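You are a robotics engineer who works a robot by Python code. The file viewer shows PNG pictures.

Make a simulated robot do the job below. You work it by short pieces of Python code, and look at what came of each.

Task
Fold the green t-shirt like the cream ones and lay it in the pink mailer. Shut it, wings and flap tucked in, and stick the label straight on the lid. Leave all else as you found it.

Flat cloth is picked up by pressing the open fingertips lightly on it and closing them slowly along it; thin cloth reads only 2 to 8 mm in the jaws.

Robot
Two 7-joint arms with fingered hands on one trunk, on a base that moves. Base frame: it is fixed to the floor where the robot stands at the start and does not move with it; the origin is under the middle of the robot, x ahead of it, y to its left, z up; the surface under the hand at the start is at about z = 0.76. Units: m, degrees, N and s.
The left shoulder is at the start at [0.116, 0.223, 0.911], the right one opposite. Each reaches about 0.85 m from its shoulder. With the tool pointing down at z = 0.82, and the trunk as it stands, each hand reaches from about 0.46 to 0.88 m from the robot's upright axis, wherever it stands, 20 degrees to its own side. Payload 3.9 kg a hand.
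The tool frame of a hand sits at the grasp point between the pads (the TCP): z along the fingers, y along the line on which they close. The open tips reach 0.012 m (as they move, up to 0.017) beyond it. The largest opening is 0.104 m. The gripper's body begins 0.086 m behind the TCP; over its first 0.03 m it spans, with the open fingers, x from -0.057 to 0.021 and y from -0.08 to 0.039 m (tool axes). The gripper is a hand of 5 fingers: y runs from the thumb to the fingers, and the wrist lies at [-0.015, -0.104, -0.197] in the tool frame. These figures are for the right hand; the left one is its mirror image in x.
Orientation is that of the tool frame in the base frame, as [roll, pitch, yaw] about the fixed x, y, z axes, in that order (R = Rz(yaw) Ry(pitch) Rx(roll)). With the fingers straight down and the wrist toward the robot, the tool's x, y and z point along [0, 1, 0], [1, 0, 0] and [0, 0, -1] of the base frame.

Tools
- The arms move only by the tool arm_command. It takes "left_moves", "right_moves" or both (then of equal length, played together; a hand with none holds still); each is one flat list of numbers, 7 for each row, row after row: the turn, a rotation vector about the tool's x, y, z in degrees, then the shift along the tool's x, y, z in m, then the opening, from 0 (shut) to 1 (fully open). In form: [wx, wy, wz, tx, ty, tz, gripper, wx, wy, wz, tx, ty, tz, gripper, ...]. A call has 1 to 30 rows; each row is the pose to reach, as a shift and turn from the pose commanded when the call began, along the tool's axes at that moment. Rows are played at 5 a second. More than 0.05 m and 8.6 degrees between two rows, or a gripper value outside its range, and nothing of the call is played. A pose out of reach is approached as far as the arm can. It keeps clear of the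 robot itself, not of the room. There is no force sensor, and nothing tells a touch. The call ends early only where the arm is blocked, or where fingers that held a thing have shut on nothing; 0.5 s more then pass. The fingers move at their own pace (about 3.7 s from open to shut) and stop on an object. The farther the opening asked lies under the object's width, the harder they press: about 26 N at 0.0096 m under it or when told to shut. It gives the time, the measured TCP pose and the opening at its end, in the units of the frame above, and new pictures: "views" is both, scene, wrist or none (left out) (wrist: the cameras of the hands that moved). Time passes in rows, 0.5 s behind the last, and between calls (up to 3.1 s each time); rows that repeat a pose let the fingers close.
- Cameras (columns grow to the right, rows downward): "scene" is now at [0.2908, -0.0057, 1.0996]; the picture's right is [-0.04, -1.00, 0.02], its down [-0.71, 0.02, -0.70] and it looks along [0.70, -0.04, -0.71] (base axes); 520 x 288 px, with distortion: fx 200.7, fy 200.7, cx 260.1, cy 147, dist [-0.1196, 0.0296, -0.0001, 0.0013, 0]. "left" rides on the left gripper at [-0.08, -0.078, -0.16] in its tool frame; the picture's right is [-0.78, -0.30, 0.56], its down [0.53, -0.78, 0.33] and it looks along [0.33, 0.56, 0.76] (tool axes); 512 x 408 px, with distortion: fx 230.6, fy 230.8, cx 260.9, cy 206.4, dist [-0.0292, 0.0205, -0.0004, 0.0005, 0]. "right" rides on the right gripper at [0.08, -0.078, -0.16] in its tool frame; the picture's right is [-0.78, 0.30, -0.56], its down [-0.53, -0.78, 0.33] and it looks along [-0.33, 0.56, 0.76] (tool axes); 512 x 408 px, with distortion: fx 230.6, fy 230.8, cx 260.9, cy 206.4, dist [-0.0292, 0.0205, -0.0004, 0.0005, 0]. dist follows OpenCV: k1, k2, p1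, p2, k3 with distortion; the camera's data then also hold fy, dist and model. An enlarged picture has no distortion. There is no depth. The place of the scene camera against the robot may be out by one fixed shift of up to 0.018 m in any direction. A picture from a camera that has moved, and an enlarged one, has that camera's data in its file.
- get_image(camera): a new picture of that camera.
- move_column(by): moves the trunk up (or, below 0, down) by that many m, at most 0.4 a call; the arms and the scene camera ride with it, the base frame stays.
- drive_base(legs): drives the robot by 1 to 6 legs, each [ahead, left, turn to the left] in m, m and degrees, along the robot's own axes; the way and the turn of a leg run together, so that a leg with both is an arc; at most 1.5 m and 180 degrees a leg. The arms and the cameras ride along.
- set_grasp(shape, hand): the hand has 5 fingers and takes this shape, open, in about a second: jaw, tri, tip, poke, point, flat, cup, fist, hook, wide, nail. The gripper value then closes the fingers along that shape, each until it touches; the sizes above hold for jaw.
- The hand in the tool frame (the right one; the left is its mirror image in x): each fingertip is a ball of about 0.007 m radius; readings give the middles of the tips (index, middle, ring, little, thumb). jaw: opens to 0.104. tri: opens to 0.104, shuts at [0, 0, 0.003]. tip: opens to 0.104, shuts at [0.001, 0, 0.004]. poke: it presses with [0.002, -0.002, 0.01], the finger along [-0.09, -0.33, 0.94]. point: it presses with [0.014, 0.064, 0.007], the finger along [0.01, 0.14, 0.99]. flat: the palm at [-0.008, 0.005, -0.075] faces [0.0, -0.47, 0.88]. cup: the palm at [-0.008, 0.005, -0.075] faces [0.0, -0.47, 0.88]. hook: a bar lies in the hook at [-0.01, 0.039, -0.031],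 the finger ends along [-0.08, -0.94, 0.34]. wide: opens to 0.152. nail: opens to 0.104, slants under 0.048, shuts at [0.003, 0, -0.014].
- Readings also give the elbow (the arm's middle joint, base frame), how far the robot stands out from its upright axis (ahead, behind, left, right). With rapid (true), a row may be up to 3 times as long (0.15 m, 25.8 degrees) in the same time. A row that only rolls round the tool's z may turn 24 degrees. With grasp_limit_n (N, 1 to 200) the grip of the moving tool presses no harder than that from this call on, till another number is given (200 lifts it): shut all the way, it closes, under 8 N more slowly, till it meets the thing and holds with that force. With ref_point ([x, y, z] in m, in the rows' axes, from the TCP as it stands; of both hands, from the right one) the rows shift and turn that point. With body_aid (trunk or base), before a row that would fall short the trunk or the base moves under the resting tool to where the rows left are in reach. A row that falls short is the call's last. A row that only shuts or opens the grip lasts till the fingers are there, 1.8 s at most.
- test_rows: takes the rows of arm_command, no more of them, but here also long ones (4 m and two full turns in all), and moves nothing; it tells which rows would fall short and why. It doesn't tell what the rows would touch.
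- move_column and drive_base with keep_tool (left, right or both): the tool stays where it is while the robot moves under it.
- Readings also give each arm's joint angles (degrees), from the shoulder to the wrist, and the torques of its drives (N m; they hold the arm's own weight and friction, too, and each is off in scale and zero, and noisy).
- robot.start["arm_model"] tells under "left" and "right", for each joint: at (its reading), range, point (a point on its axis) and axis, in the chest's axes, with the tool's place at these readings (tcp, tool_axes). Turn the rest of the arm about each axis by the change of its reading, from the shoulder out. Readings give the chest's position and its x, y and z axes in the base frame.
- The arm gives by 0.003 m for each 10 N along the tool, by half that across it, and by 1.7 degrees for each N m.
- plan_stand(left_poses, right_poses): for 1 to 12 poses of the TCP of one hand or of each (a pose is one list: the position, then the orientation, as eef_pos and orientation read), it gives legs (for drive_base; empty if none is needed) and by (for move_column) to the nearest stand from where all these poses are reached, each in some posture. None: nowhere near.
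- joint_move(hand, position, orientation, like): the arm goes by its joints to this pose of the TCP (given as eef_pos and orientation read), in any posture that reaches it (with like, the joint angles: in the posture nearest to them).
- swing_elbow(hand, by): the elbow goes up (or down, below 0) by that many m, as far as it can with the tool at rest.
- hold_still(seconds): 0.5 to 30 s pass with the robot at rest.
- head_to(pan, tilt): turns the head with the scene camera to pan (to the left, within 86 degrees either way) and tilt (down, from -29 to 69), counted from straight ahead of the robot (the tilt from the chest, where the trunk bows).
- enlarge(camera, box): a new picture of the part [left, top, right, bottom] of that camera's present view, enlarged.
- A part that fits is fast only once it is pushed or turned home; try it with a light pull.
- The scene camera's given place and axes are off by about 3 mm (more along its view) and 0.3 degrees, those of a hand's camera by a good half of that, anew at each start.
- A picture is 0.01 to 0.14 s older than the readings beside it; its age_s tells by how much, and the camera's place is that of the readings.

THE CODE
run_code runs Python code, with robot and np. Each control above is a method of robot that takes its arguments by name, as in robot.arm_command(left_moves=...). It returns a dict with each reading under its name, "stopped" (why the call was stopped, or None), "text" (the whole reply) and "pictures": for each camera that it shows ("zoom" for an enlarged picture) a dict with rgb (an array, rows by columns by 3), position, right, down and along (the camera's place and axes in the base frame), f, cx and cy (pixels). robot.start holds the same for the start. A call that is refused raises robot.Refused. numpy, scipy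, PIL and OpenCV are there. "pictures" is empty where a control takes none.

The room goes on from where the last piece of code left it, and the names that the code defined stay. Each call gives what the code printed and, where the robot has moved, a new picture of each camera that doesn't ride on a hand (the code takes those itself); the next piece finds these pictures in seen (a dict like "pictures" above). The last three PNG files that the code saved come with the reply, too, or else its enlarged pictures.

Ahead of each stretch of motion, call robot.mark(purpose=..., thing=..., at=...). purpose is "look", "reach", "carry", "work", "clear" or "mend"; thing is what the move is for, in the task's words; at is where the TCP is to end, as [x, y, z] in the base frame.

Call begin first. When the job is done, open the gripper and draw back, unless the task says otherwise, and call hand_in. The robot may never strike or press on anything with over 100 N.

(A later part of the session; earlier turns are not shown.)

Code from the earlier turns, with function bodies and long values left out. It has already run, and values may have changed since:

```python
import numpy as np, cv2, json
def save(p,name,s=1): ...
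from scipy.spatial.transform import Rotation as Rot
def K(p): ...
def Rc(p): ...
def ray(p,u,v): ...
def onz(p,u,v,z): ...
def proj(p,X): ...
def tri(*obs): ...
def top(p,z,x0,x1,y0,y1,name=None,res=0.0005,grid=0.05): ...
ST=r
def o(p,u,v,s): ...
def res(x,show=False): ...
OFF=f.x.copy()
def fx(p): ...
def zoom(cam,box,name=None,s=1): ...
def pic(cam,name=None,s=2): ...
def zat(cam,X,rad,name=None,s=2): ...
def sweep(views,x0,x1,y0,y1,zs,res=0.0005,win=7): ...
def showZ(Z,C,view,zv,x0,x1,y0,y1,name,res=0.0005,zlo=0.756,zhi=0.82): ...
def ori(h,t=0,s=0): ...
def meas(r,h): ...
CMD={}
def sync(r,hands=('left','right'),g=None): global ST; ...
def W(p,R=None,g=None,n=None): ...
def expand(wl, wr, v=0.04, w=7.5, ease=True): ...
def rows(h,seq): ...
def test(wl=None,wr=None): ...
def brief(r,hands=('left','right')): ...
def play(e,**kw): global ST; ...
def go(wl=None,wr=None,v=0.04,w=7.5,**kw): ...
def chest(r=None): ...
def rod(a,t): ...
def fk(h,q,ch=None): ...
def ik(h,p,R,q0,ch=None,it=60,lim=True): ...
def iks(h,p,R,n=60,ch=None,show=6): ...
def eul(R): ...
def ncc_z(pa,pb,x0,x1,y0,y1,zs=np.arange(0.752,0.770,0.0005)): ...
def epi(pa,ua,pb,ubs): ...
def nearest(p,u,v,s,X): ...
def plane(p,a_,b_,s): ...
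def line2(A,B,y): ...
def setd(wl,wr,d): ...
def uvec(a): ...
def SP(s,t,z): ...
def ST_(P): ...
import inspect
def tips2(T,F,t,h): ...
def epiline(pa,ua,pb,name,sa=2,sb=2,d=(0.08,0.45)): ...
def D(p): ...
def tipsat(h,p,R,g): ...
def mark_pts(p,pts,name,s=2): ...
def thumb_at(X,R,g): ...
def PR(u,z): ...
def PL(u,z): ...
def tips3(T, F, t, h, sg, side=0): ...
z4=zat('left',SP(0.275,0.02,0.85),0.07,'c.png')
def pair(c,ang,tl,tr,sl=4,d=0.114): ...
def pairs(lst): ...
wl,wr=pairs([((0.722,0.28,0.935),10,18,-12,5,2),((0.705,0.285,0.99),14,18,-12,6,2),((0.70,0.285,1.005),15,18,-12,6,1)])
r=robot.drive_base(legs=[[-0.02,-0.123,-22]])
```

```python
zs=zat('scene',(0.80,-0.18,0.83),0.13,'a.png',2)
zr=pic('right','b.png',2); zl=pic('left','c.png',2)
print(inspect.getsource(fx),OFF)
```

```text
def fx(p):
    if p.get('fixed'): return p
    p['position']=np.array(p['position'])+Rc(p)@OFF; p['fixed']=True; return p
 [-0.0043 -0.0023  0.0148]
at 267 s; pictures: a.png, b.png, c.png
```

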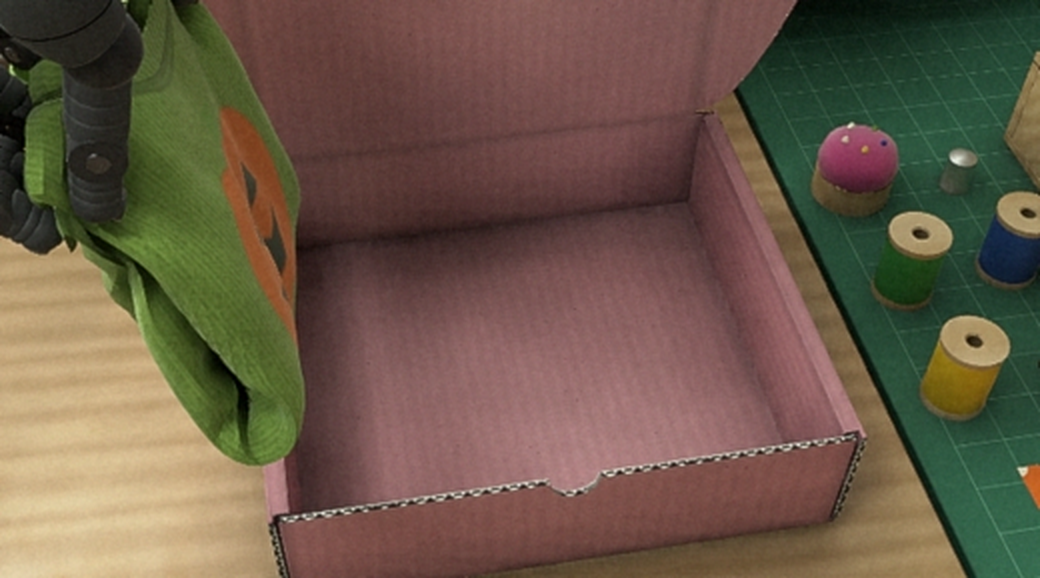

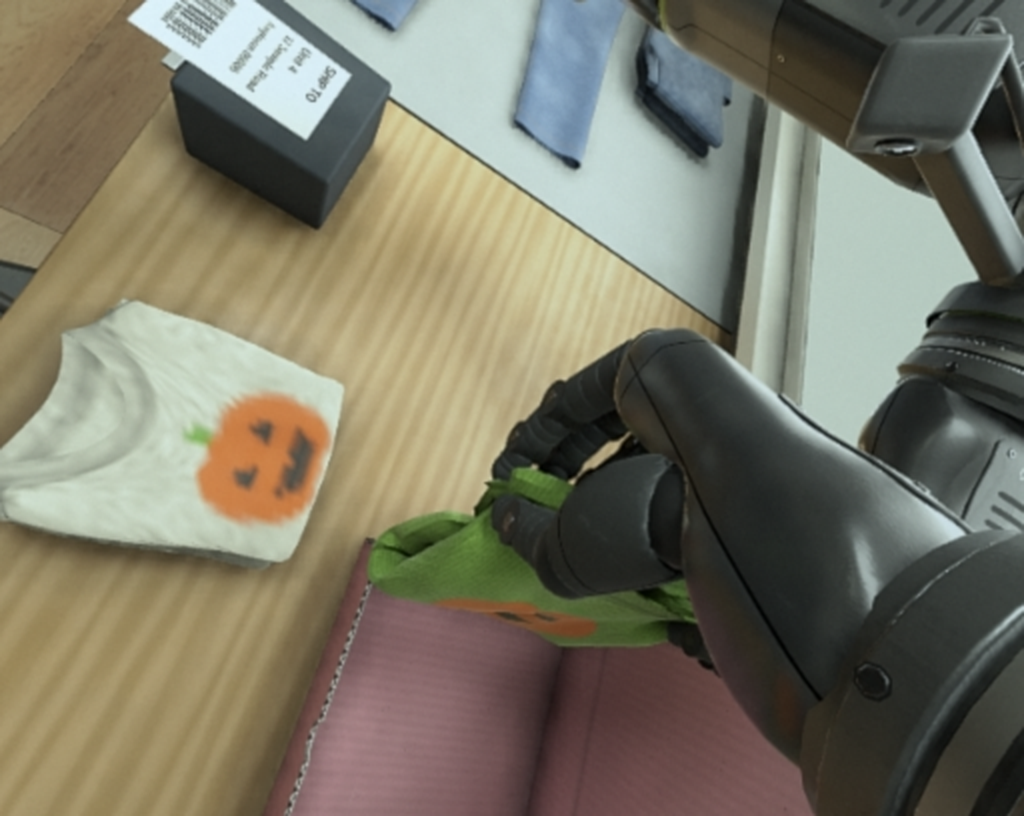

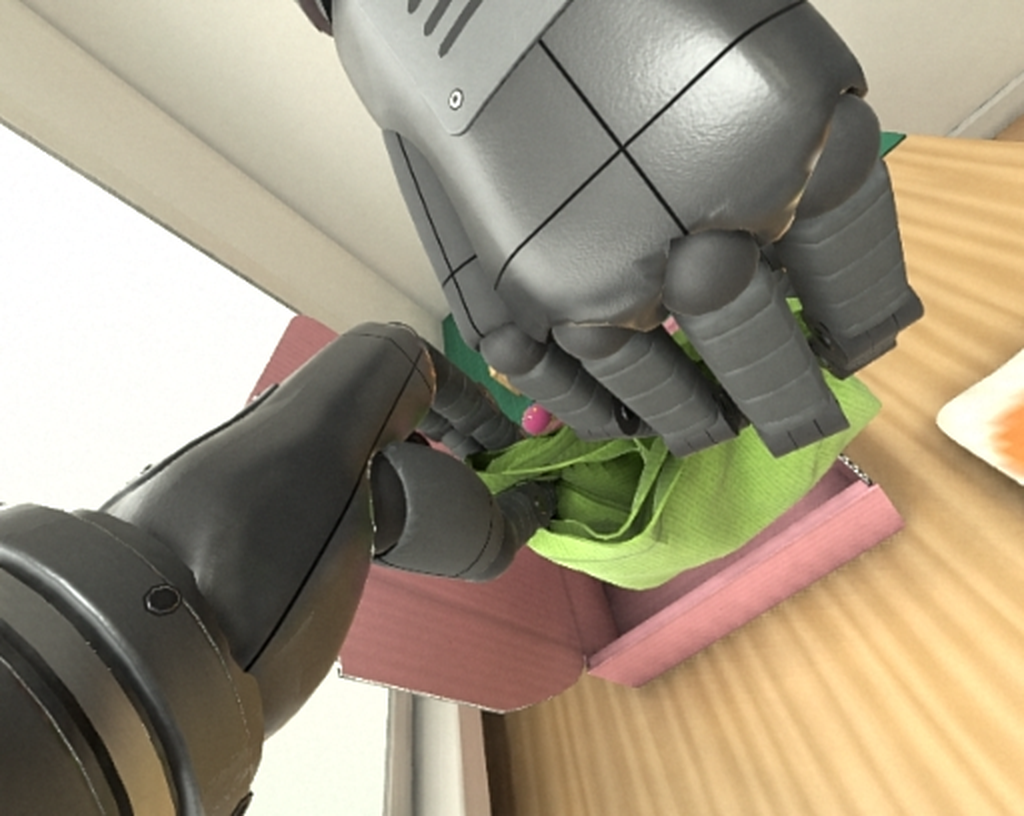

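```python
print('FL top',tri(o(zs,272,517,2),o(zl,874,484,2)))
for nm,u,v,z in (('FL out',272,517,0.828),('FL in',288,514,0.828),('FR out',863,433,0.828),('FR in',845,432,0.828),('BR in top',700,115,0.828),('BR out top',716,113,0.828),('BR floor',690,201,0.764),('B floor L',320,244,0.764),('hinge L',310,159,0.828),('R floor',775,425,0.764),('FR bottom',832,520,0.761)):
    print(nm,onz(*o(zs,u,v,2),z))
for nm,u,v,z in (('BL out top',588,670,0.828),('BL bottom',636,687,0.761),('FL bottom',903,524,0.761),('BL floor',620,635,0.764)): print(nm,onz(*o(zl,u,v,2),z))
print('fold near',tri(o(zs,255,462,2),o(zr,372,560,2)), tri(o(zs,255,462,2),o(zl,880,405,2)))
print('fold far',tri(o(zs,299,200,2),o(zr,565,645,2)))
```

```text
FL top (array([ 0.6902, -0.0595,  0.8275]), [0.0024, 0.0024])
FL out [ 0.6918 -0.0612  0.828 ]
FL in [ 0.6923 -0.0677  0.828 ]
FR out [ 0.699  -0.3117  0.828 ]
FR in [ 0.7007 -0.3043  0.828 ]
BR in top [ 0.9174 -0.2959  0.828 ]
BR out top [ 0.9178 -0.3047  0.828 ]
BR floor [ 0.92   -0.2988  0.764 ]
B floor L [ 0.9147 -0.0873  0.764 ]
hinge L [ 0.9109 -0.0882  0.828 ]
R floor [ 0.7555 -0.3007  0.764 ]
FR bottom [ 0.6996 -0.3122  0.761 ]
BL out top [ 0.9103 -0.049   0.828 ]
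BL bottom [ 0.9139 -0.0509  0.761 ]
FL bottom [ 0.6883 -0.0594  0.761 ]
BL floor [ 0.9112 -0.0919  0.764 ]
fold near (array([ 0.6675, -0.0649,  0.8984]), [0.0016, 0.0016]) (array([ 0.6692, -0.0597,  0.8909]), [0.004, 0.004])
fold far (array([ 0.8282, -0.0848,  0.8751]), [0.0012, 0.0012])
at 267 s; pictures: none, as the robot has not moved
```

```python
wl,wr=pairs([((0.775,-0.12,1.002),-2,18,-12,7,3),((0.793,-0.205,0.975),1.5,18,-12,8,3),((0.796,-0.226,0.925),1.8,18,-12,8,2),((0.796,-0.222,0.895),1.8,18,-12,8,2),((0.795,-0.19,0.865),1.8,17,-12,8,2),((0.794,-0.16,0.832),1.8,14,-10,8,2)])
test(wl,wr)
for h,ws in (('left',wl),('right',wr)):
    q=np.array(ST[h+'_joint angles'],float)
    for w in ws:
        q,e=ik(h,w[0],w[1],q); P=fk(h,q)[2]; print(h,np.round(w[0],3),np.round(q),round(e,4),np.round(P[3],2),np.round(P[5],2))
```

```text
every row is in reach
left fingertips at the last pose, as now bent (base frame): [[0.852, -0.173, 0.83], [0.863, -0.166, 0.831], [0.878, -0.159, 0.836], [0.891, -0.157, 0.85], [0.849, -0.156, 0.831]]
right fingertips at the last pose, as now bent (base frame): [[0.73, -0.15, 0.826], [0.749, -0.15, 0.826], [0.765, -0.155, 0.83], [0.78, -0.152, 0.843], [0.737, -0.167, 0.832]]
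left [ 0.832 -0.122  1.002] [ 87.  28. -56.  72. 104. -69. -45.] 0.0 [0.62 0.22 1.04] [0.82 0.04 1.16]
left [ 0.85  -0.204  0.975] [ 88.  17. -60.  64.  97. -61. -42.] 0.0 [0.63 0.16 1.04] [ 0.83 -0.04  1.13]
left [ 0.853 -0.224  0.925] [ 84.  14. -62.  62.  95. -57. -44.] 0.0001 [0.62 0.15 1.01] [ 0.83 -0.06  1.08]
left [ 0.853 -0.22   0.895] [ 81.  15. -62.  62.  95. -55. -47.] 0.0 [0.62 0.15 1.  ] [ 0.83 -0.06  1.05]
left [ 0.852 -0.188  0.865] [ 77.  19. -62.  65.  95. -55. -49.] 0.0 [0.61 0.17 0.98] [ 0.83 -0.03  1.02]
left [ 0.851 -0.158  0.832] [ 75.  22. -63.  66.  95. -55. -51.] 0.0 [0.61 0.19 0.97] [ 0.83 -0.01  1.  ]
right [ 0.718 -0.118  1.002] [105.  12. -76.  75. 106. -85. -29.] 0.0 [ 0.55 -0.41  1.13] [ 0.73 -0.18  1.22]
right [ 0.736 -0.206  0.975] [101.  22. -76.  75. 107. -88. -43.] 0.0 [ 0.53 -0.46  1.11] [ 0.75 -0.27  1.19]
right [ 0.739 -0.228  0.925] [ 97.  25. -78.  77. 105. -84. -46.] 0.0 [ 0.52 -0.48  1.08] [ 0.75 -0.29  1.14]
right [ 0.739 -0.224  0.895] [ 94.  25. -79.  78. 103. -81. -47.] 0.0 [ 0.52 -0.48  1.07] [ 0.75 -0.28  1.11]
right [ 0.738 -0.192  0.865] [ 91.  21. -80.  77. 100. -78. -45.] 0.0 [ 0.53 -0.46  1.05] [ 0.75 -0.25  1.08]
right [ 0.737 -0.162  0.832] [ 88.  19. -81.  76.  99. -73. -44.] 0.0 [ 0.54 -0.44  1.03] [ 0.75 -0.23  1.04]
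at 267 s; pictures: scene
```

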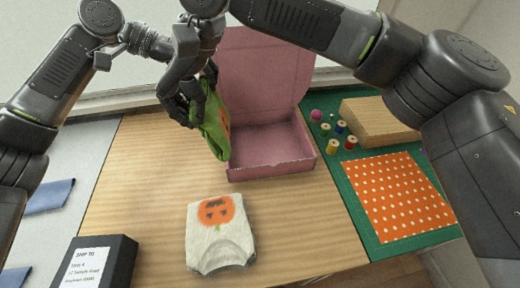

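```python
robot.mark(purpose='carry',thing='folded green t-shirt into the pink mailer',at=[0.737,-0.139,0.792])
r=go(wl[:3],wr[:3])
zs=zat('scene',(0.80,-0.2,0.85),0.13,'a.png',2)
zr=pic('right','b.png',2); zl=pic('left','c.png',2)
```

```text
left pos [ 0.8533 -0.224   0.9248] err mm [ 0.3  0.2 -0.2] ang err 0.3 w 0.003 q [83.4, 15.0, -61.2, 63.1, 94.4, -56.8, -43.8] elbow [0.623, 0.148, 1.012] tq [17.27, -0.71, 7.17, 2.92, 0.36, 0.94, 0.03]
right pos [ 0.7391 -0.2288  0.9252] err mm [ 0.1 -1.   0.2] ang err 0.2 w 0.0069 q [96.6, 25.1, -77.3, 77.4, 104.6, -84.5, -45.9] elbow [0.524, -0.479, 1.081] tq [18.8, -0.04, 6.85, 0.27, 0.47, 0.37, 0.15]
t 270.3 stopped None chest [0.2349, -0.0902, 1.0849]
at 271 s; pictures: scene, a.png, b.png, c.png
```

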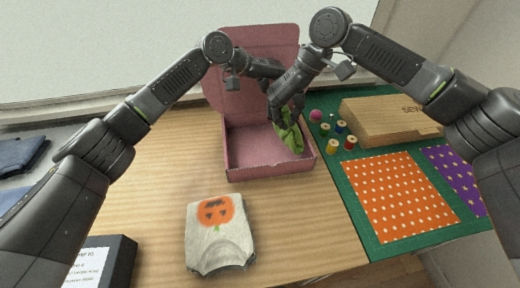

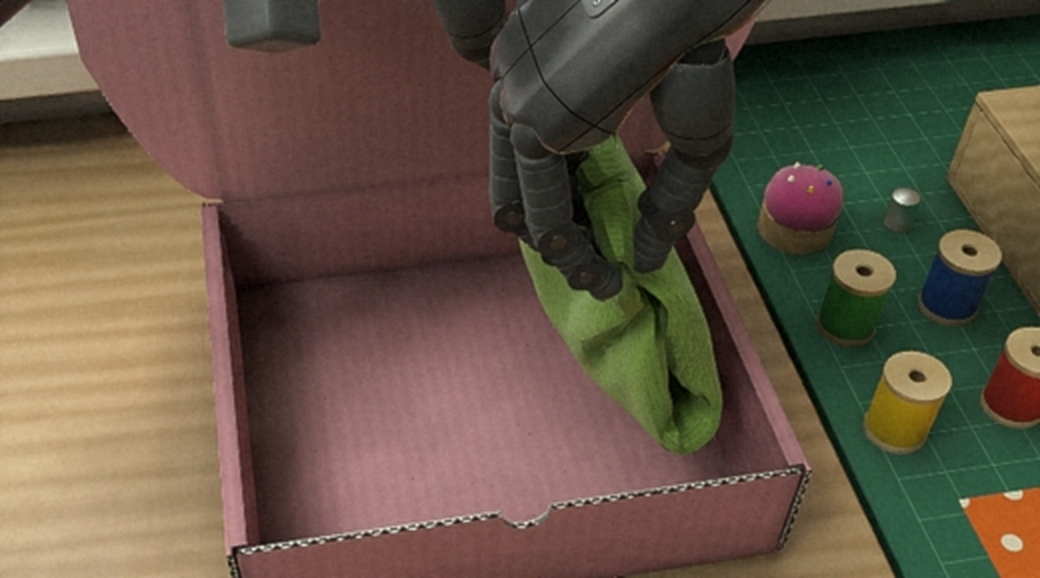

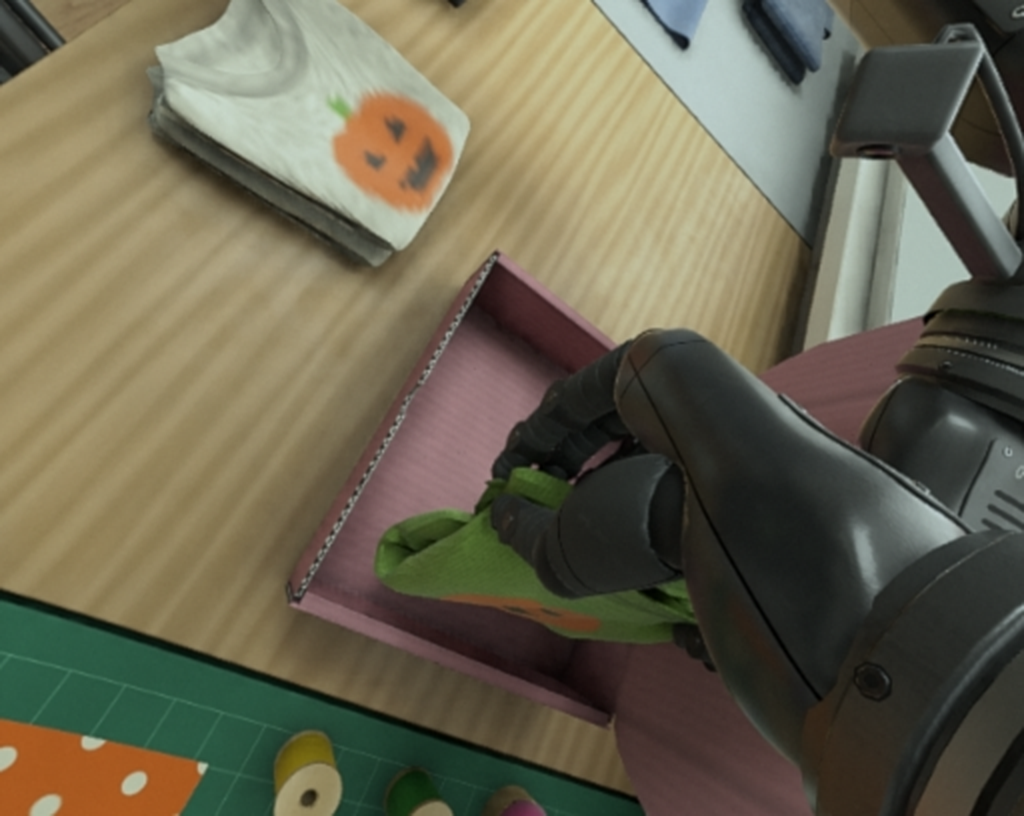

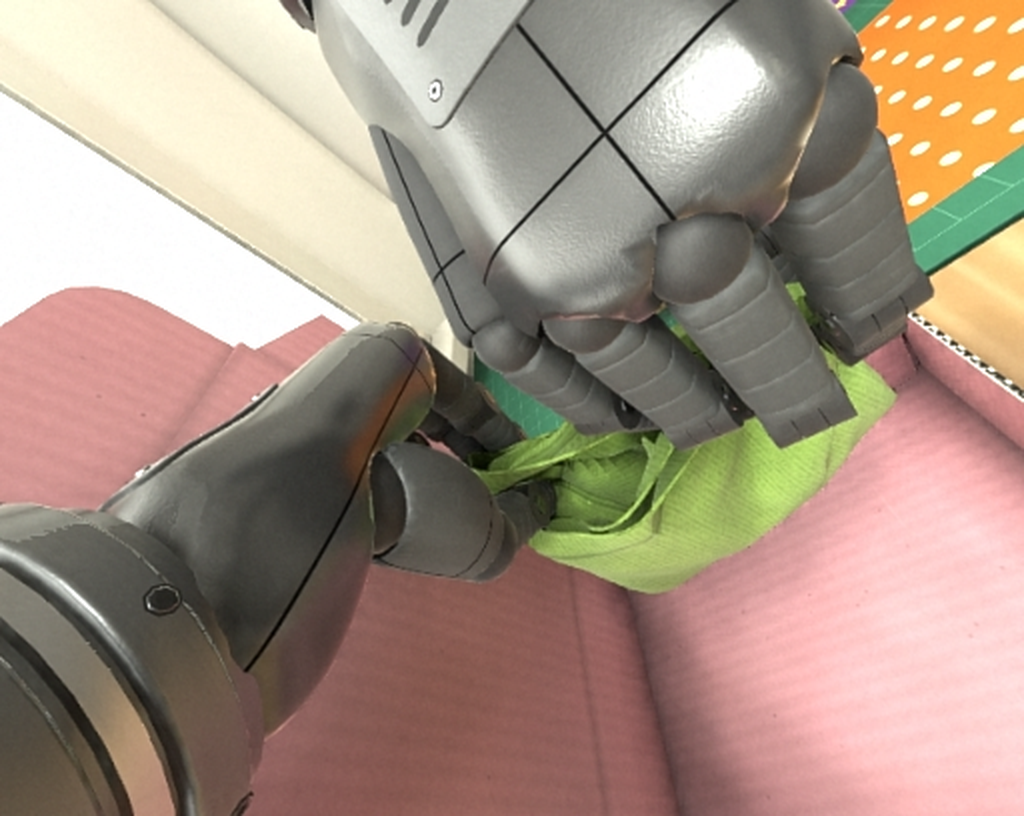

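```python
print('fold near',tri(o(zs,693,450,2),o(zr,378,565,2)))
r=go(wl[3:],wr[3:])
zs=zat('scene',(0.80,-0.19,0.82),0.12,'a.png',2)
zr=zat('right',(0.79,-0.21,0.79),0.11,'b.png',2); zl=zat('left',(0.81,-0.15,0.80),0.09,'c.png',2)
```

```text
fold near (array([ 0.7327, -0.2747,  0.8028]), [0.0014, 0.0014])
left pos [ 0.851  -0.1578  0.8315] err mm [ 0.   0.4 -0.5] ang err 0.2 w 0.003 q [74.7, 22.7, -62.5, 66.9, 94.9, -55.2, -51.1] elbow [0.604, 0.193, 0.97] tq [17.26, -0.09, 7.05, 3.41, 0.36, 0.81, 0.07]
right pos [ 0.7372 -0.162   0.8323] err mm [ 0.2 -0.2  0.3] ang err 0.2 w 0.0069 q [88.0, 18.6, -81.2, 76.6, 98.3, -73.4, -43.8] elbow [0.537, -0.445, 1.032] tq [18.13, 0.58, 7.31, 0.82, 0.5, 0.37, 0.13]
t 274.3 stopped None chest [0.2349, -0.0897, 1.0849]
at 274 s; pictures: scene, a.png, b.png, c.png
```

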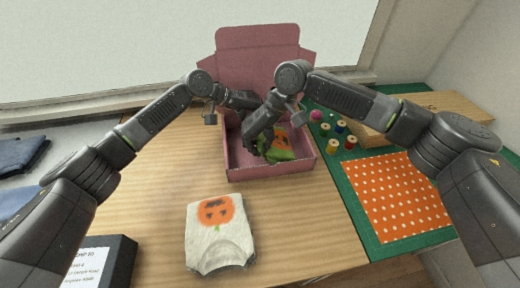

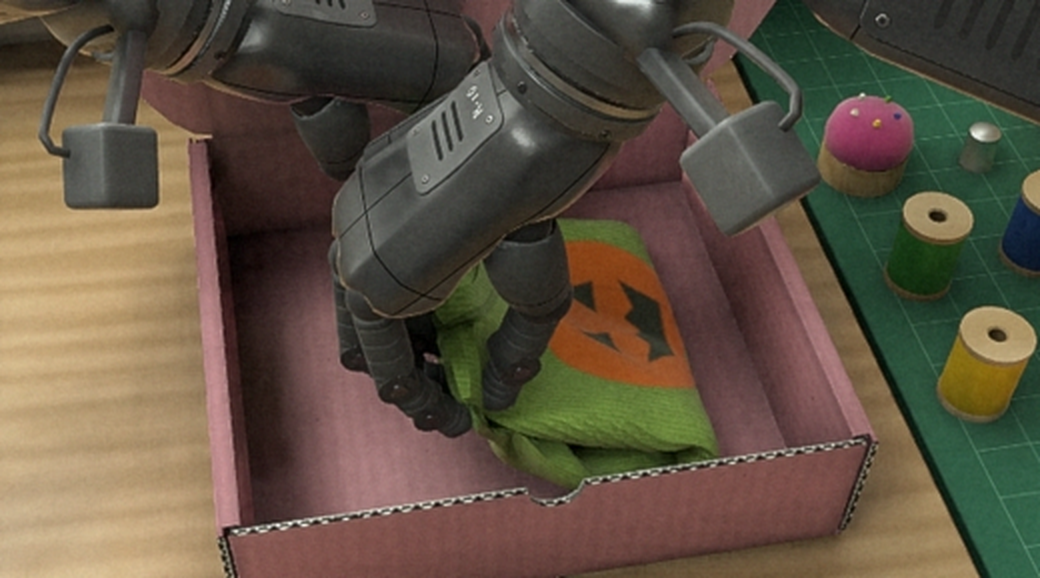

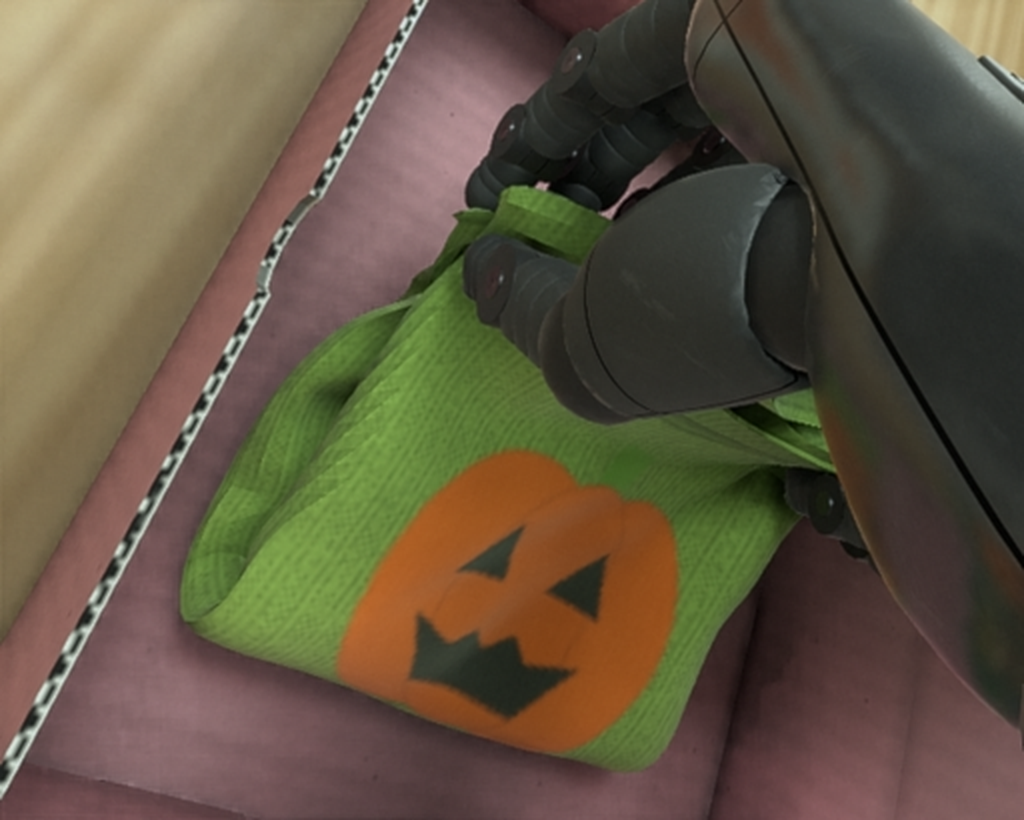

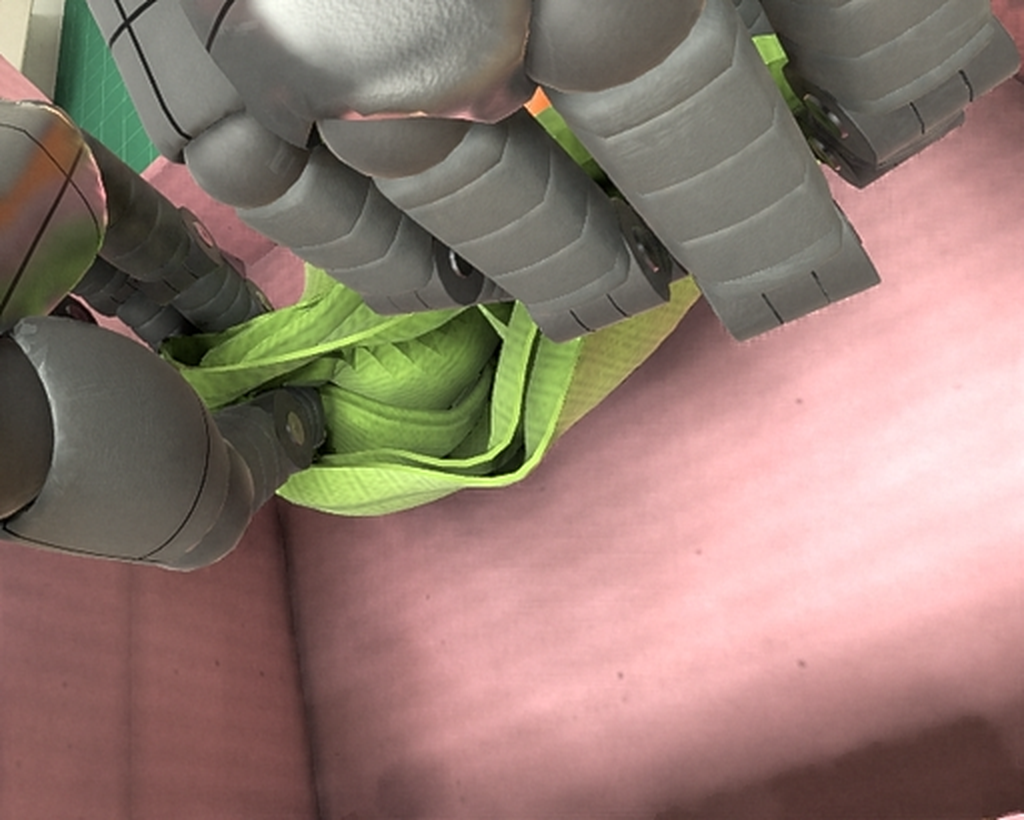

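```python
print('fold near',tri(o(zs,717,455,2),o(zr,190,622,2)),'fold far',tri(o(zs,640,228,2),o(zr,655,768,2)))
wl,wr=pairs([((0.795,-0.141,0.808),1.8,10,-6,8,0),((0.795,-0.133,0.79),1.8,7,-3,8,0),((0.795,-0.131,0.783),1.8,6,-2,8,0)])
wl=[w[:3]+(1,) for w in wl]; wr=[w[:3]+(1,) for w in wr]
r=go(wl,wr)
zs=zat('scene',(0.80,-0.17,0.81),0.12,'a.png',2)
zr=zat('right',(0.78,-0.19,0.78),0.11,'b.png',2); zl=zat('left',(0.82,-0.11,0.79),0.08,'c.png',2)
```

```text
fold near (array([ 0.7223, -0.2596,  0.7953]), [0.0005, 0.0005]) fold far (array([ 0.822 , -0.2467,  0.8321]), [0.0011, 0.0011])
left pos [ 0.8519 -0.1293  0.7843] err mm [-0.1 -0.1  1.3] ang err 0.3 w 0.0028 q [73.9, 22.8, -65.7, 64.3, 90.9, -57.5, -52.0] elbow [0.602, 0.193, 0.964] tq [14.8, 1.58, 5.95, 2.89, -0.02, 0.5, 0.02]
right pos [ 0.7376 -0.1333  0.784 ] err mm [-0.4 -0.5  1. ] ang err 0.4 w 0.0074 q [80.2, 17.4, -79.3, 74.3, 97.9, -65.9, -49.0] elbow [0.53, -0.438, 0.99] tq [17.59, -0.35, 6.34, 1.23, 0.51, 0.36, 0.12]
t 275.4 stopped None chest [0.2343, -0.0896, 1.085]
at 277 s; pictures: scene, a.png, b.png, c.png
```

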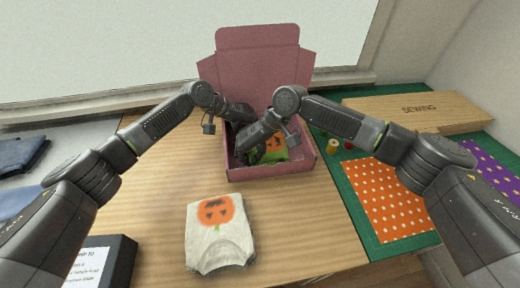

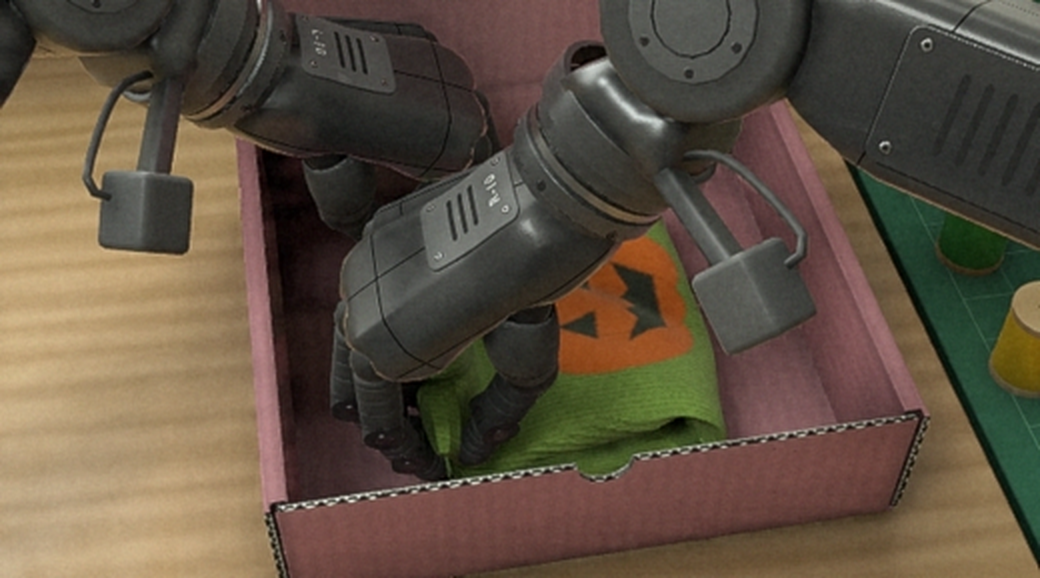

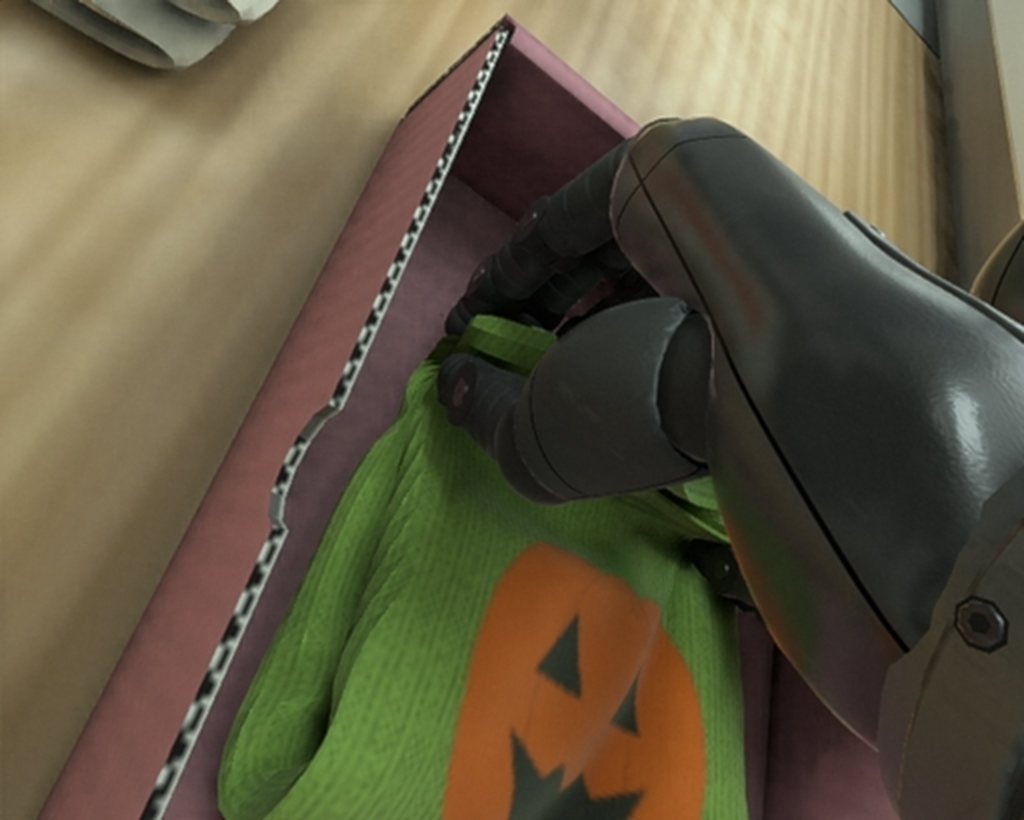

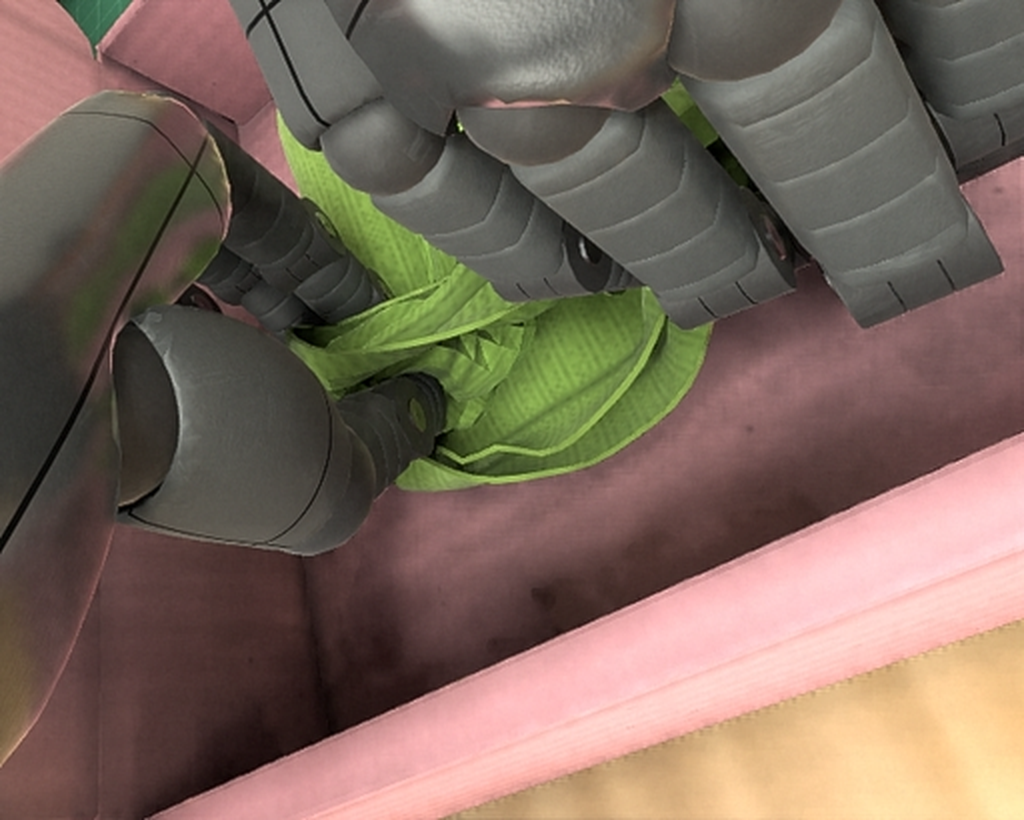

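```python
robot.mark(purpose='clear',thing='folded green t-shirt',at=[0.73,-0.11,0.9])
pL=CMD['left'][0].copy(); pR=CMD['right'][0].copy(); hl=1.8-88.5; hr=1.8+88.5
wl=[W(pL+[0,0.004,0.005],ori(hl,-1,8),0.18,3),W(pL+[0,0.010,0.012],ori(hl,-8,8),0.34,3),W(pL+[-0.002,0.017,0.035],ori(hl,-10,8),0.36,2),W(pL+[-0.005,0.03,0.07],ori(hl,-6,8),0.36,2),W(pL+[-0.02,0.08,0.12],ori(-80,4,10),0.36,2),W((0.81,0.06,0.94),ori(-70,15,10),0.36,3)]
wr=[W(pR+[0,0.003,0.005],ori(hr,4),0.2,3),W(pR+[0,0.009,0.012],ori(hr,10),0.36,3),W(pR+[0,0.016,0.035],ori(hr,12),0.38,2),W(pR+[0,0.024,0.07],ori(hr,10),0.38,2),W(pR+[0,-0.02,0.12],ori(85,10),0.38,2),W((0.75,-0.26,0.94),ori(75,15),0.38,3)]
test(wl,wr)
r=go(wl[:4],wr[:4])
zs=zat('scene',(0.80,-0.17,0.81),0.12,'a.png',2)
zr=zat('right',(0.78,-0.17,0.78),0.11,'b.png',2); zl=zat('left',(0.81,-0.13,0.79),0.09,'c.png',2)
```

```text
every row is in reach
left fingertips at the last pose, as now bent (base frame): [[0.815, 0.046, 0.939], [0.824, 0.056, 0.94], [0.836, 0.067, 0.946], [0.847, 0.073, 0.96], [0.808, 0.061, 0.939]]
right fingertips at the last pose, as now bent (base frame): [[0.75, -0.247, 0.94], [0.765, -0.251, 0.94], [0.778, -0.261, 0.941], [0.792, -0.267, 0.954], [0.75, -0.264, 0.938]]
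left pos [ 0.8471 -0.0994  0.8528] err mm [ 0.1 -0.2 -0.2] ang err 0.2 w 0.0363 q [84.7, 24.0, -70.1, 68.5, 87.3, -70.2, -41.7] elbow [0.617, 0.198, 1.02] tq [17.55, -0.36, 7.32, 2.25, 0.31, 0.55, 0.03]
right pos [ 0.7375 -0.1098  0.8535] err mm [-0.5 -1.   0.5] ang err 0.1 w 0.0361 q [80.7, 19.2, -72.1, 76.9, 106.2, -65.0, -50.3] elbow [0.527, -0.448, 0.997] tq [18.13, -0.14, 6.98, 1.74, 0.61, 0.62, 0.12]
t 280.0 stopped None chest [0.2346, -0.0896, 1.0856]
at 280 s; pictures: scene, a.png, b.png, c.png
```

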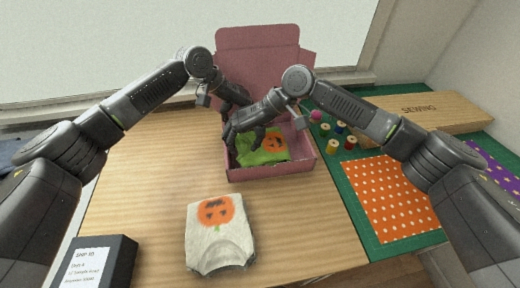

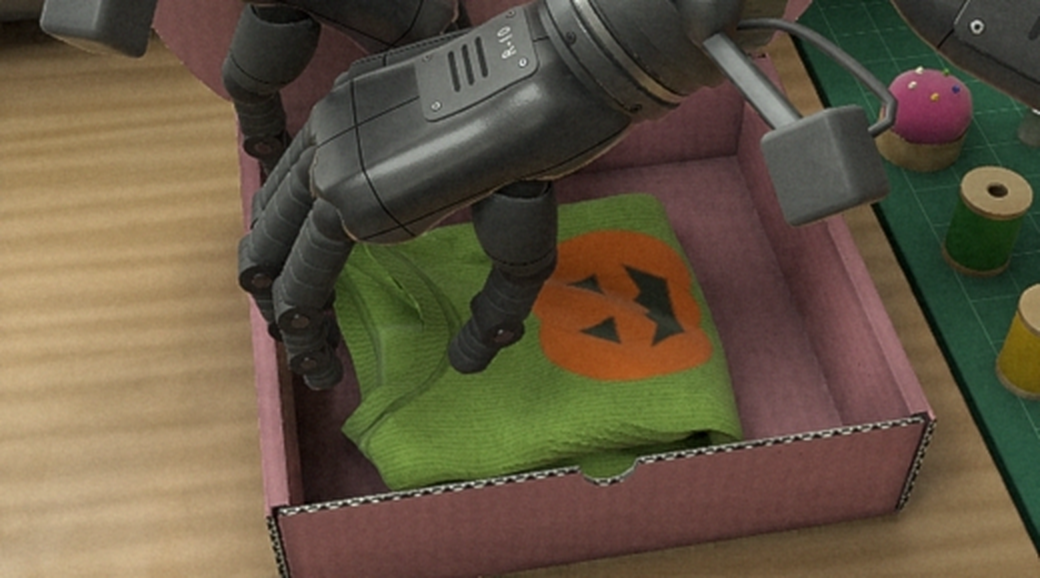

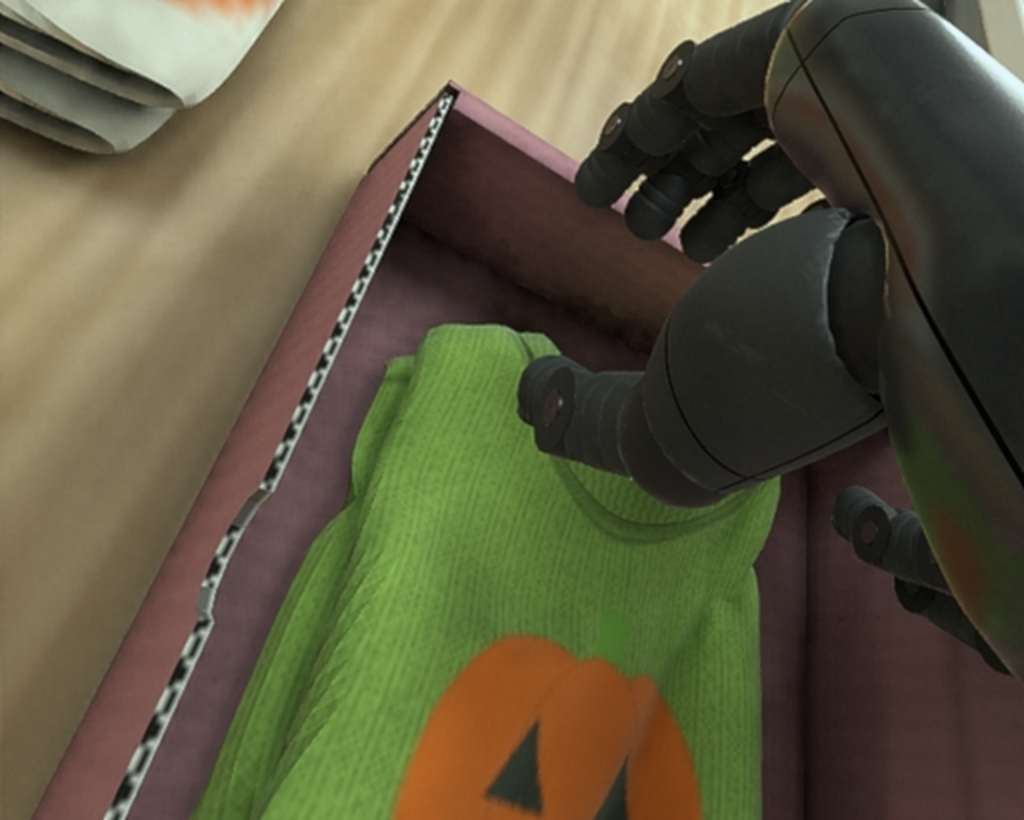

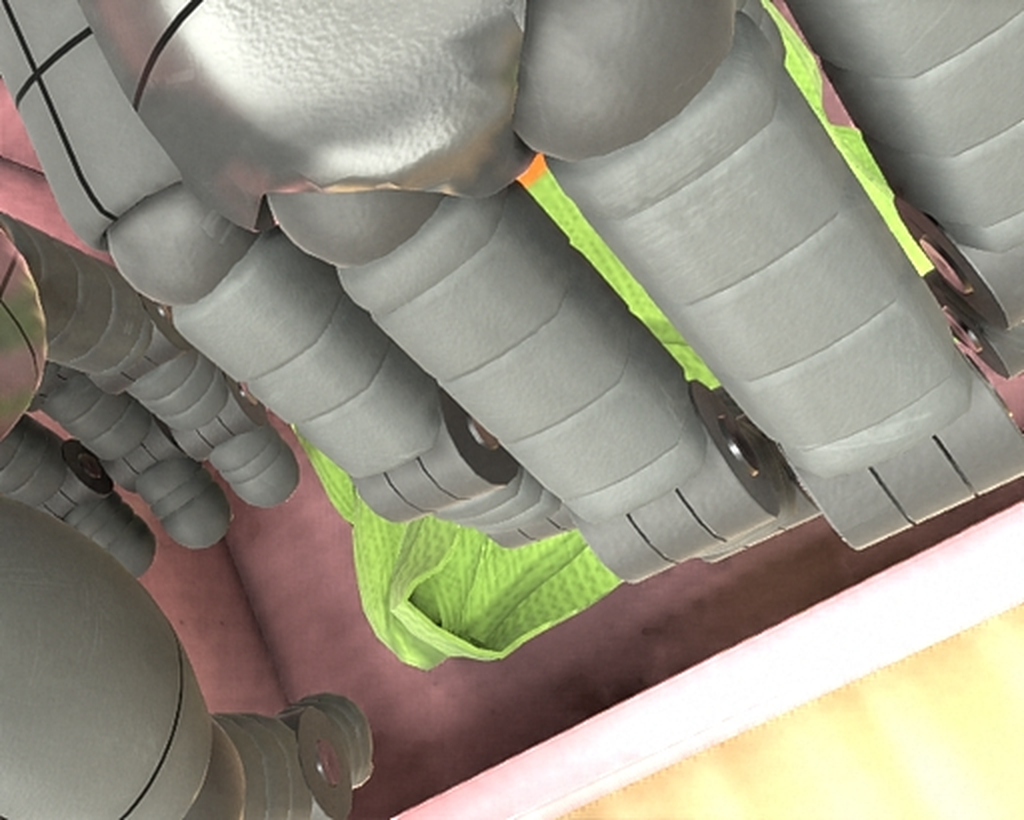

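```python
zs=zat('scene',(0.915,-0.18,0.99),0.15,'a.png',2)
def onx(p,u,v,x0=0.9145,y0=-0.178,ang=1.8):
    o_,d_=ray(p,u,v); n_=uvec(ang); return o_+d_*((np.array([x0,y0,0])-o_)@n_)/(d_@n_)
print(ST['chest position'],ST['chest axes'])
for h in ('left','right'): print(h,np.round(fk(h,np.array(ST[h+'_joint angles']))[2][1],3))
```

```text
[0.2346, -0.0896, 1.0856] [[0.9811, -0.1419, -0.1311], [0.1431, 0.9897, -0.0003], [0.1298, -0.0185, 0.9914]]
left [0.303 0.126 1.08 ]
right [ 0.24  -0.315  1.081]
at 280 s; pictures: a.png
```

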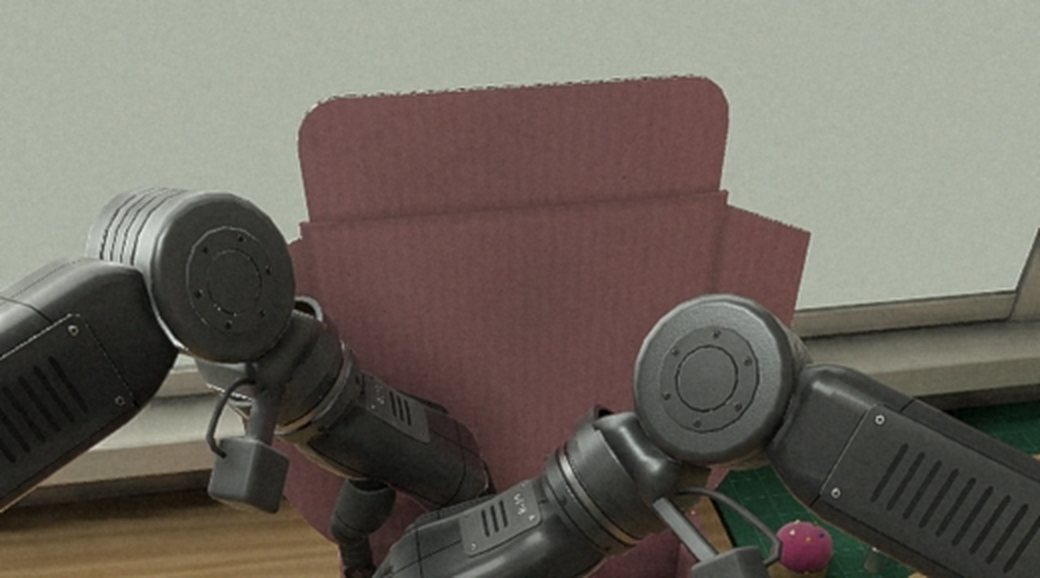

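```python
for nm,u,v in (('lid TL',301,222),('lid TR',727,190),('wing R top',811,233),('wing R root',728,206),('flap TL',335,98),('flap TR',700,75),('wing R low',790,330)): print(nm,onx(*o(zs,u,v,2)))
def frame(f,n):
    # flat hand: fingers along f, palm facing n
    f=np.array(f,float);f/=np.linalg.norm(f); n=np.array(n,float); n-=f*(f@n); n/=np.linalg.norm(n)
    y=0.882*f-0.471*n; z=0.471*f+0.882*n; return np.stack([np.cross(y,z),y,z],1)
def flatR(h,yaw=0,pitch=0):
    sg=1 if h=='right' else -1; a=1.8+sg*yaw
    f=uvec(a)*np.cos(np.radians(pitch))+[0,0,-np.sin(np.radians(pitch))]; return frame(f,uvec(a+90*sg))
FL_=flatR('left',0,15); FR_=flatR('right',0,15)
def slerp(A,B,s): return A@Rot.from_rotvec(Rot.from_matrix(A.T@B).as_rotvec()*s).as_matrix()
RL0=CMD['left'][1];RR0=CMD['right'][1]
wl=[W((0.825,-0.075,0.895),slerp(RL0,FL_,0.1),0.4),W((0.80,-0.02,0.95),slerp(RL0,FL_,0.45),0.6),W((0.825,0.02,0.975),FL_,0.8)]
wr=[W((0.738,-0.15,0.895),slerp(RR0,FR_,0.1),0.4),W((0.765,-0.28,0.95),slerp(RR0,FR_,0.45),0.6),W((0.83,-0.375,0.975),FR_,0.8)]
test(wl,wr)
e=expand(wl,wr)
for h in e:
    q=np.array(ST[h+'_joint angles'],float)
    for i,w in enumerate(e[h]):
        q,er=ik(h,w[0],w[1],q)
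        if i%3==2 or i==len(e[h])-1: P=fk(h,q)[2]; print(h,np.round(w[0],3),np.round(q),round(er,4),np.round(P[3],2),np.round(P[5],2))
```

```text
lid TL [ 0.911  -0.0654  1.0471]
lid TR [ 0.9181 -0.2925  1.0471]
wing R top [ 0.9198 -0.3464  1.0203]
wing R root [ 0.9182 -0.2945  1.0387]
flap TL [ 0.9118 -0.091   1.1023]
flap TR [ 0.9174 -0.2697  1.1026]
wing R low [ 0.9198 -0.3464  0.9619]
every row is in reach
left fingertips at the last pose, as now bent (base frame): [[0.85, 0.029, 0.975], [0.846, 0.029, 0.958], [0.84, 0.033, 0.942], [0.832, 0.044, 0.93], [0.804, 0.004, 0.98]]
right fingertips at the last pose, as now bent (base frame): [[0.856, -0.384, 0.974], [0.852, -0.384, 0.958], [0.846, -0.388, 0.943], [0.839, -0.4, 0.928], [0.807, -0.361, 0.981]]
left [ 0.821 -0.067  0.903] [ 82.  36. -63.  81.  94. -66. -24.] 0.0 [0.59 0.26 1.01] [0.81 0.06 1.09]
left [ 0.811 -0.044  0.926] [ 76.  45. -57.  89.  98. -57.  -8.] 0.0 [0.56 0.31 1.  ] [0.78 0.12 1.08]
left [ 0.8  -0.02  0.95] [ 69.  55. -53.  98.  99. -45.  11.] 0.0 [0.52 0.36 0.99] [0.74 0.16 1.07]
left [ 0.807 -0.009  0.957] [ 64.  61. -54. 105.  91. -30.  36.] 0.0001 [0.49 0.38 0.99] [0.72 0.18 1.04]
left [0.814 0.002 0.964] [ 56.  63. -50. 111.  59. -23.  84.] 0.0001 [0.47 0.39 0.98] [0.68 0.18 1.02]
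left [0.82  0.013 0.97 ] [ 40.  56. -32. 118.  32. -35. 119.] 0.0 [0.46 0.37 0.93] [0.65 0.16 1.01]
left [0.825 0.02  0.975] [ 35.  49. -25. 122.  23. -47. 133.] 0.0 [0.45 0.35 0.89] [0.64 0.14 1.01]
right [ 0.742 -0.169  0.903] [ 79.  29. -65.  79. 115. -64. -41.] 0.0 [ 0.5  -0.5   0.99] [ 0.75 -0.34  1.05]
right [ 0.753 -0.224  0.926] [ 75.  37. -60.  79. 123. -60. -33.] 0.0 [ 0.46 -0.53  0.99] [ 0.74 -0.42  1.04]
right [ 0.765 -0.28   0.95 ] [ 71.  45. -56.  79. 130. -55. -23.] 0.0 [ 0.43 -0.56  0.98] [ 0.72 -0.48  1.03]
right [ 0.783 -0.306  0.957] [ 67.  49. -56.  82. 133. -44.  -9.] 0.0 [ 0.41 -0.58  0.98] [ 0.7  -0.51  1.01]
right [ 0.8   -0.332  0.964] [ 67.  54. -59.  86. 134. -31.   8.] 0.0 [ 0.38 -0.59  0.98] [ 0.68 -0.51  1.  ]
right [ 0.818 -0.358  0.97 ] [ 74.  59. -72.  91. 130. -16.  33.] 0.0001 [ 0.37 -0.61  1.01] [ 0.66 -0.51  1.  ]
right [ 0.83  -0.375  0.975] [ 93.  61. -97.  94. 124.  -4.  59.] 0.0 [ 0.37 -0.61  1.07] [ 0.65 -0.51  1.01]
at 280 s; pictures: scene
```

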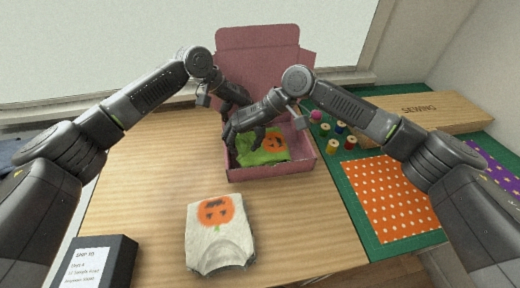

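```python
FL_=flatR('left',0,28); FR_=flatR('right',0,28)
wl=[W((0.825,-0.075,0.895),slerp(RL0,FL_,0.1),0.4),W((0.80,-0.02,0.955),slerp(RL0,FL_,0.45),0.65),W((0.815,0.005,0.975),slerp(RL0,FL_,0.8),0.85),W((0.83,0.02,0.985),FL_,1.0)]
wr=[W((0.738,-0.15,0.895),slerp(RR0,FR_,0.1),0.4),W((0.765,-0.28,0.955),slerp(RR0,FR_,0.45),0.65),W((0.805,-0.345,0.975),slerp(RR0,FR_,0.8),0.85),W((0.835,-0.375,0.985),FR_,1.0)]
e=expand(wl,wr)
for h in e:
    q=np.array(ST[h+'_joint angles'],float)
    for i,w in enumerate(e[h]):
        q,er=ik(h,w[0],w[1],q)
    P=fk(h,q)[2]; print(h,np.round(w[0],3),np.round(q),round(er,4),np.round(P[3],2),np.round(P[5],2))
robot.mark(purpose='reach',thing='wings of the pink mailer',at=list(wr[-1][0]))
r=go(wl[:3],wr[:3])
if not r['stopped'] and r['left_elbow'][2]>0.94:
    r=go(wl[3:],wr[3:])
zs=zat('scene',(0.85,-0.18,0.92),0.2,'a.png',2); zr=pic('right','b.png',2); zl=pic('left','c.png',2)
```

```text
left [0.83  0.02  0.985] [ 56.  59. -44. 119.  39. -53. 142.] 0.0 [0.49 0.38 0.97] [0.66 0.14 1.06]
right [ 0.835 -0.375  0.985] [ 93.  59. -88.  91. 100. -24.  89.] 0.0 [ 0.38 -0.61  1.07] [ 0.67 -0.51  1.06]
left pos [0.8152 0.0043 0.9753] err mm [ 0.2 -0.7  0.3] ang err 0.2 w 0.0892 q [63.7, 63.4, -52.8, 113.5, 59.8, -36.9, 100.8] elbow [0.483, 0.388, 1.001] tq [10.89, 4.9, 7.84, 2.15, -0.26, 1.04, -0.04]
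right pos [ 0.8047 -0.3459  0.975 ] err mm [-0.3 -0.9  0. ] ang err 0.4 w 0.0911 q [79.1, 57.4, -70.7, 88.4, 122.5, -31.4, 36.6] elbow [0.384, -0.605, 1.026] tq [15.61, 3.32, 7.65, 1.37, 0.34, 0.92, -0.01]
t 284.7 stopped None chest [0.2335, -0.0897, 1.0849]
left pos [0.8296 0.0196 0.9856] err mm [-0.4 -0.4  0.6] ang err 0.2 w 0.0955 q [56.2, 59.0, -43.4, 119.6, 39.7, -53.3, 142.0] elbow [0.486, 0.376, 0.973] tq [10.55, 5.73, 7.38, 2.38, -0.59, 0.87, -0.03]
right pos [ 0.8349 -0.3756  0.9846] err mm [-0.1 -0.6 -0.4] ang err 0.1 w 0.0998 q [95.3, 59.2, -90.7, 91.6, 101.1, -23.3, 89.0] elbow [0.383, -0.611, 1.074] tq [15.59, 0.46, 7.85, 0.07, -0.1, 1.25, 0.06]
t 286.8 stopped None chest [0.2333, -0.0899, 1.0852]
at 288 s; pictures: scene, a.png, b.png, c.png
```

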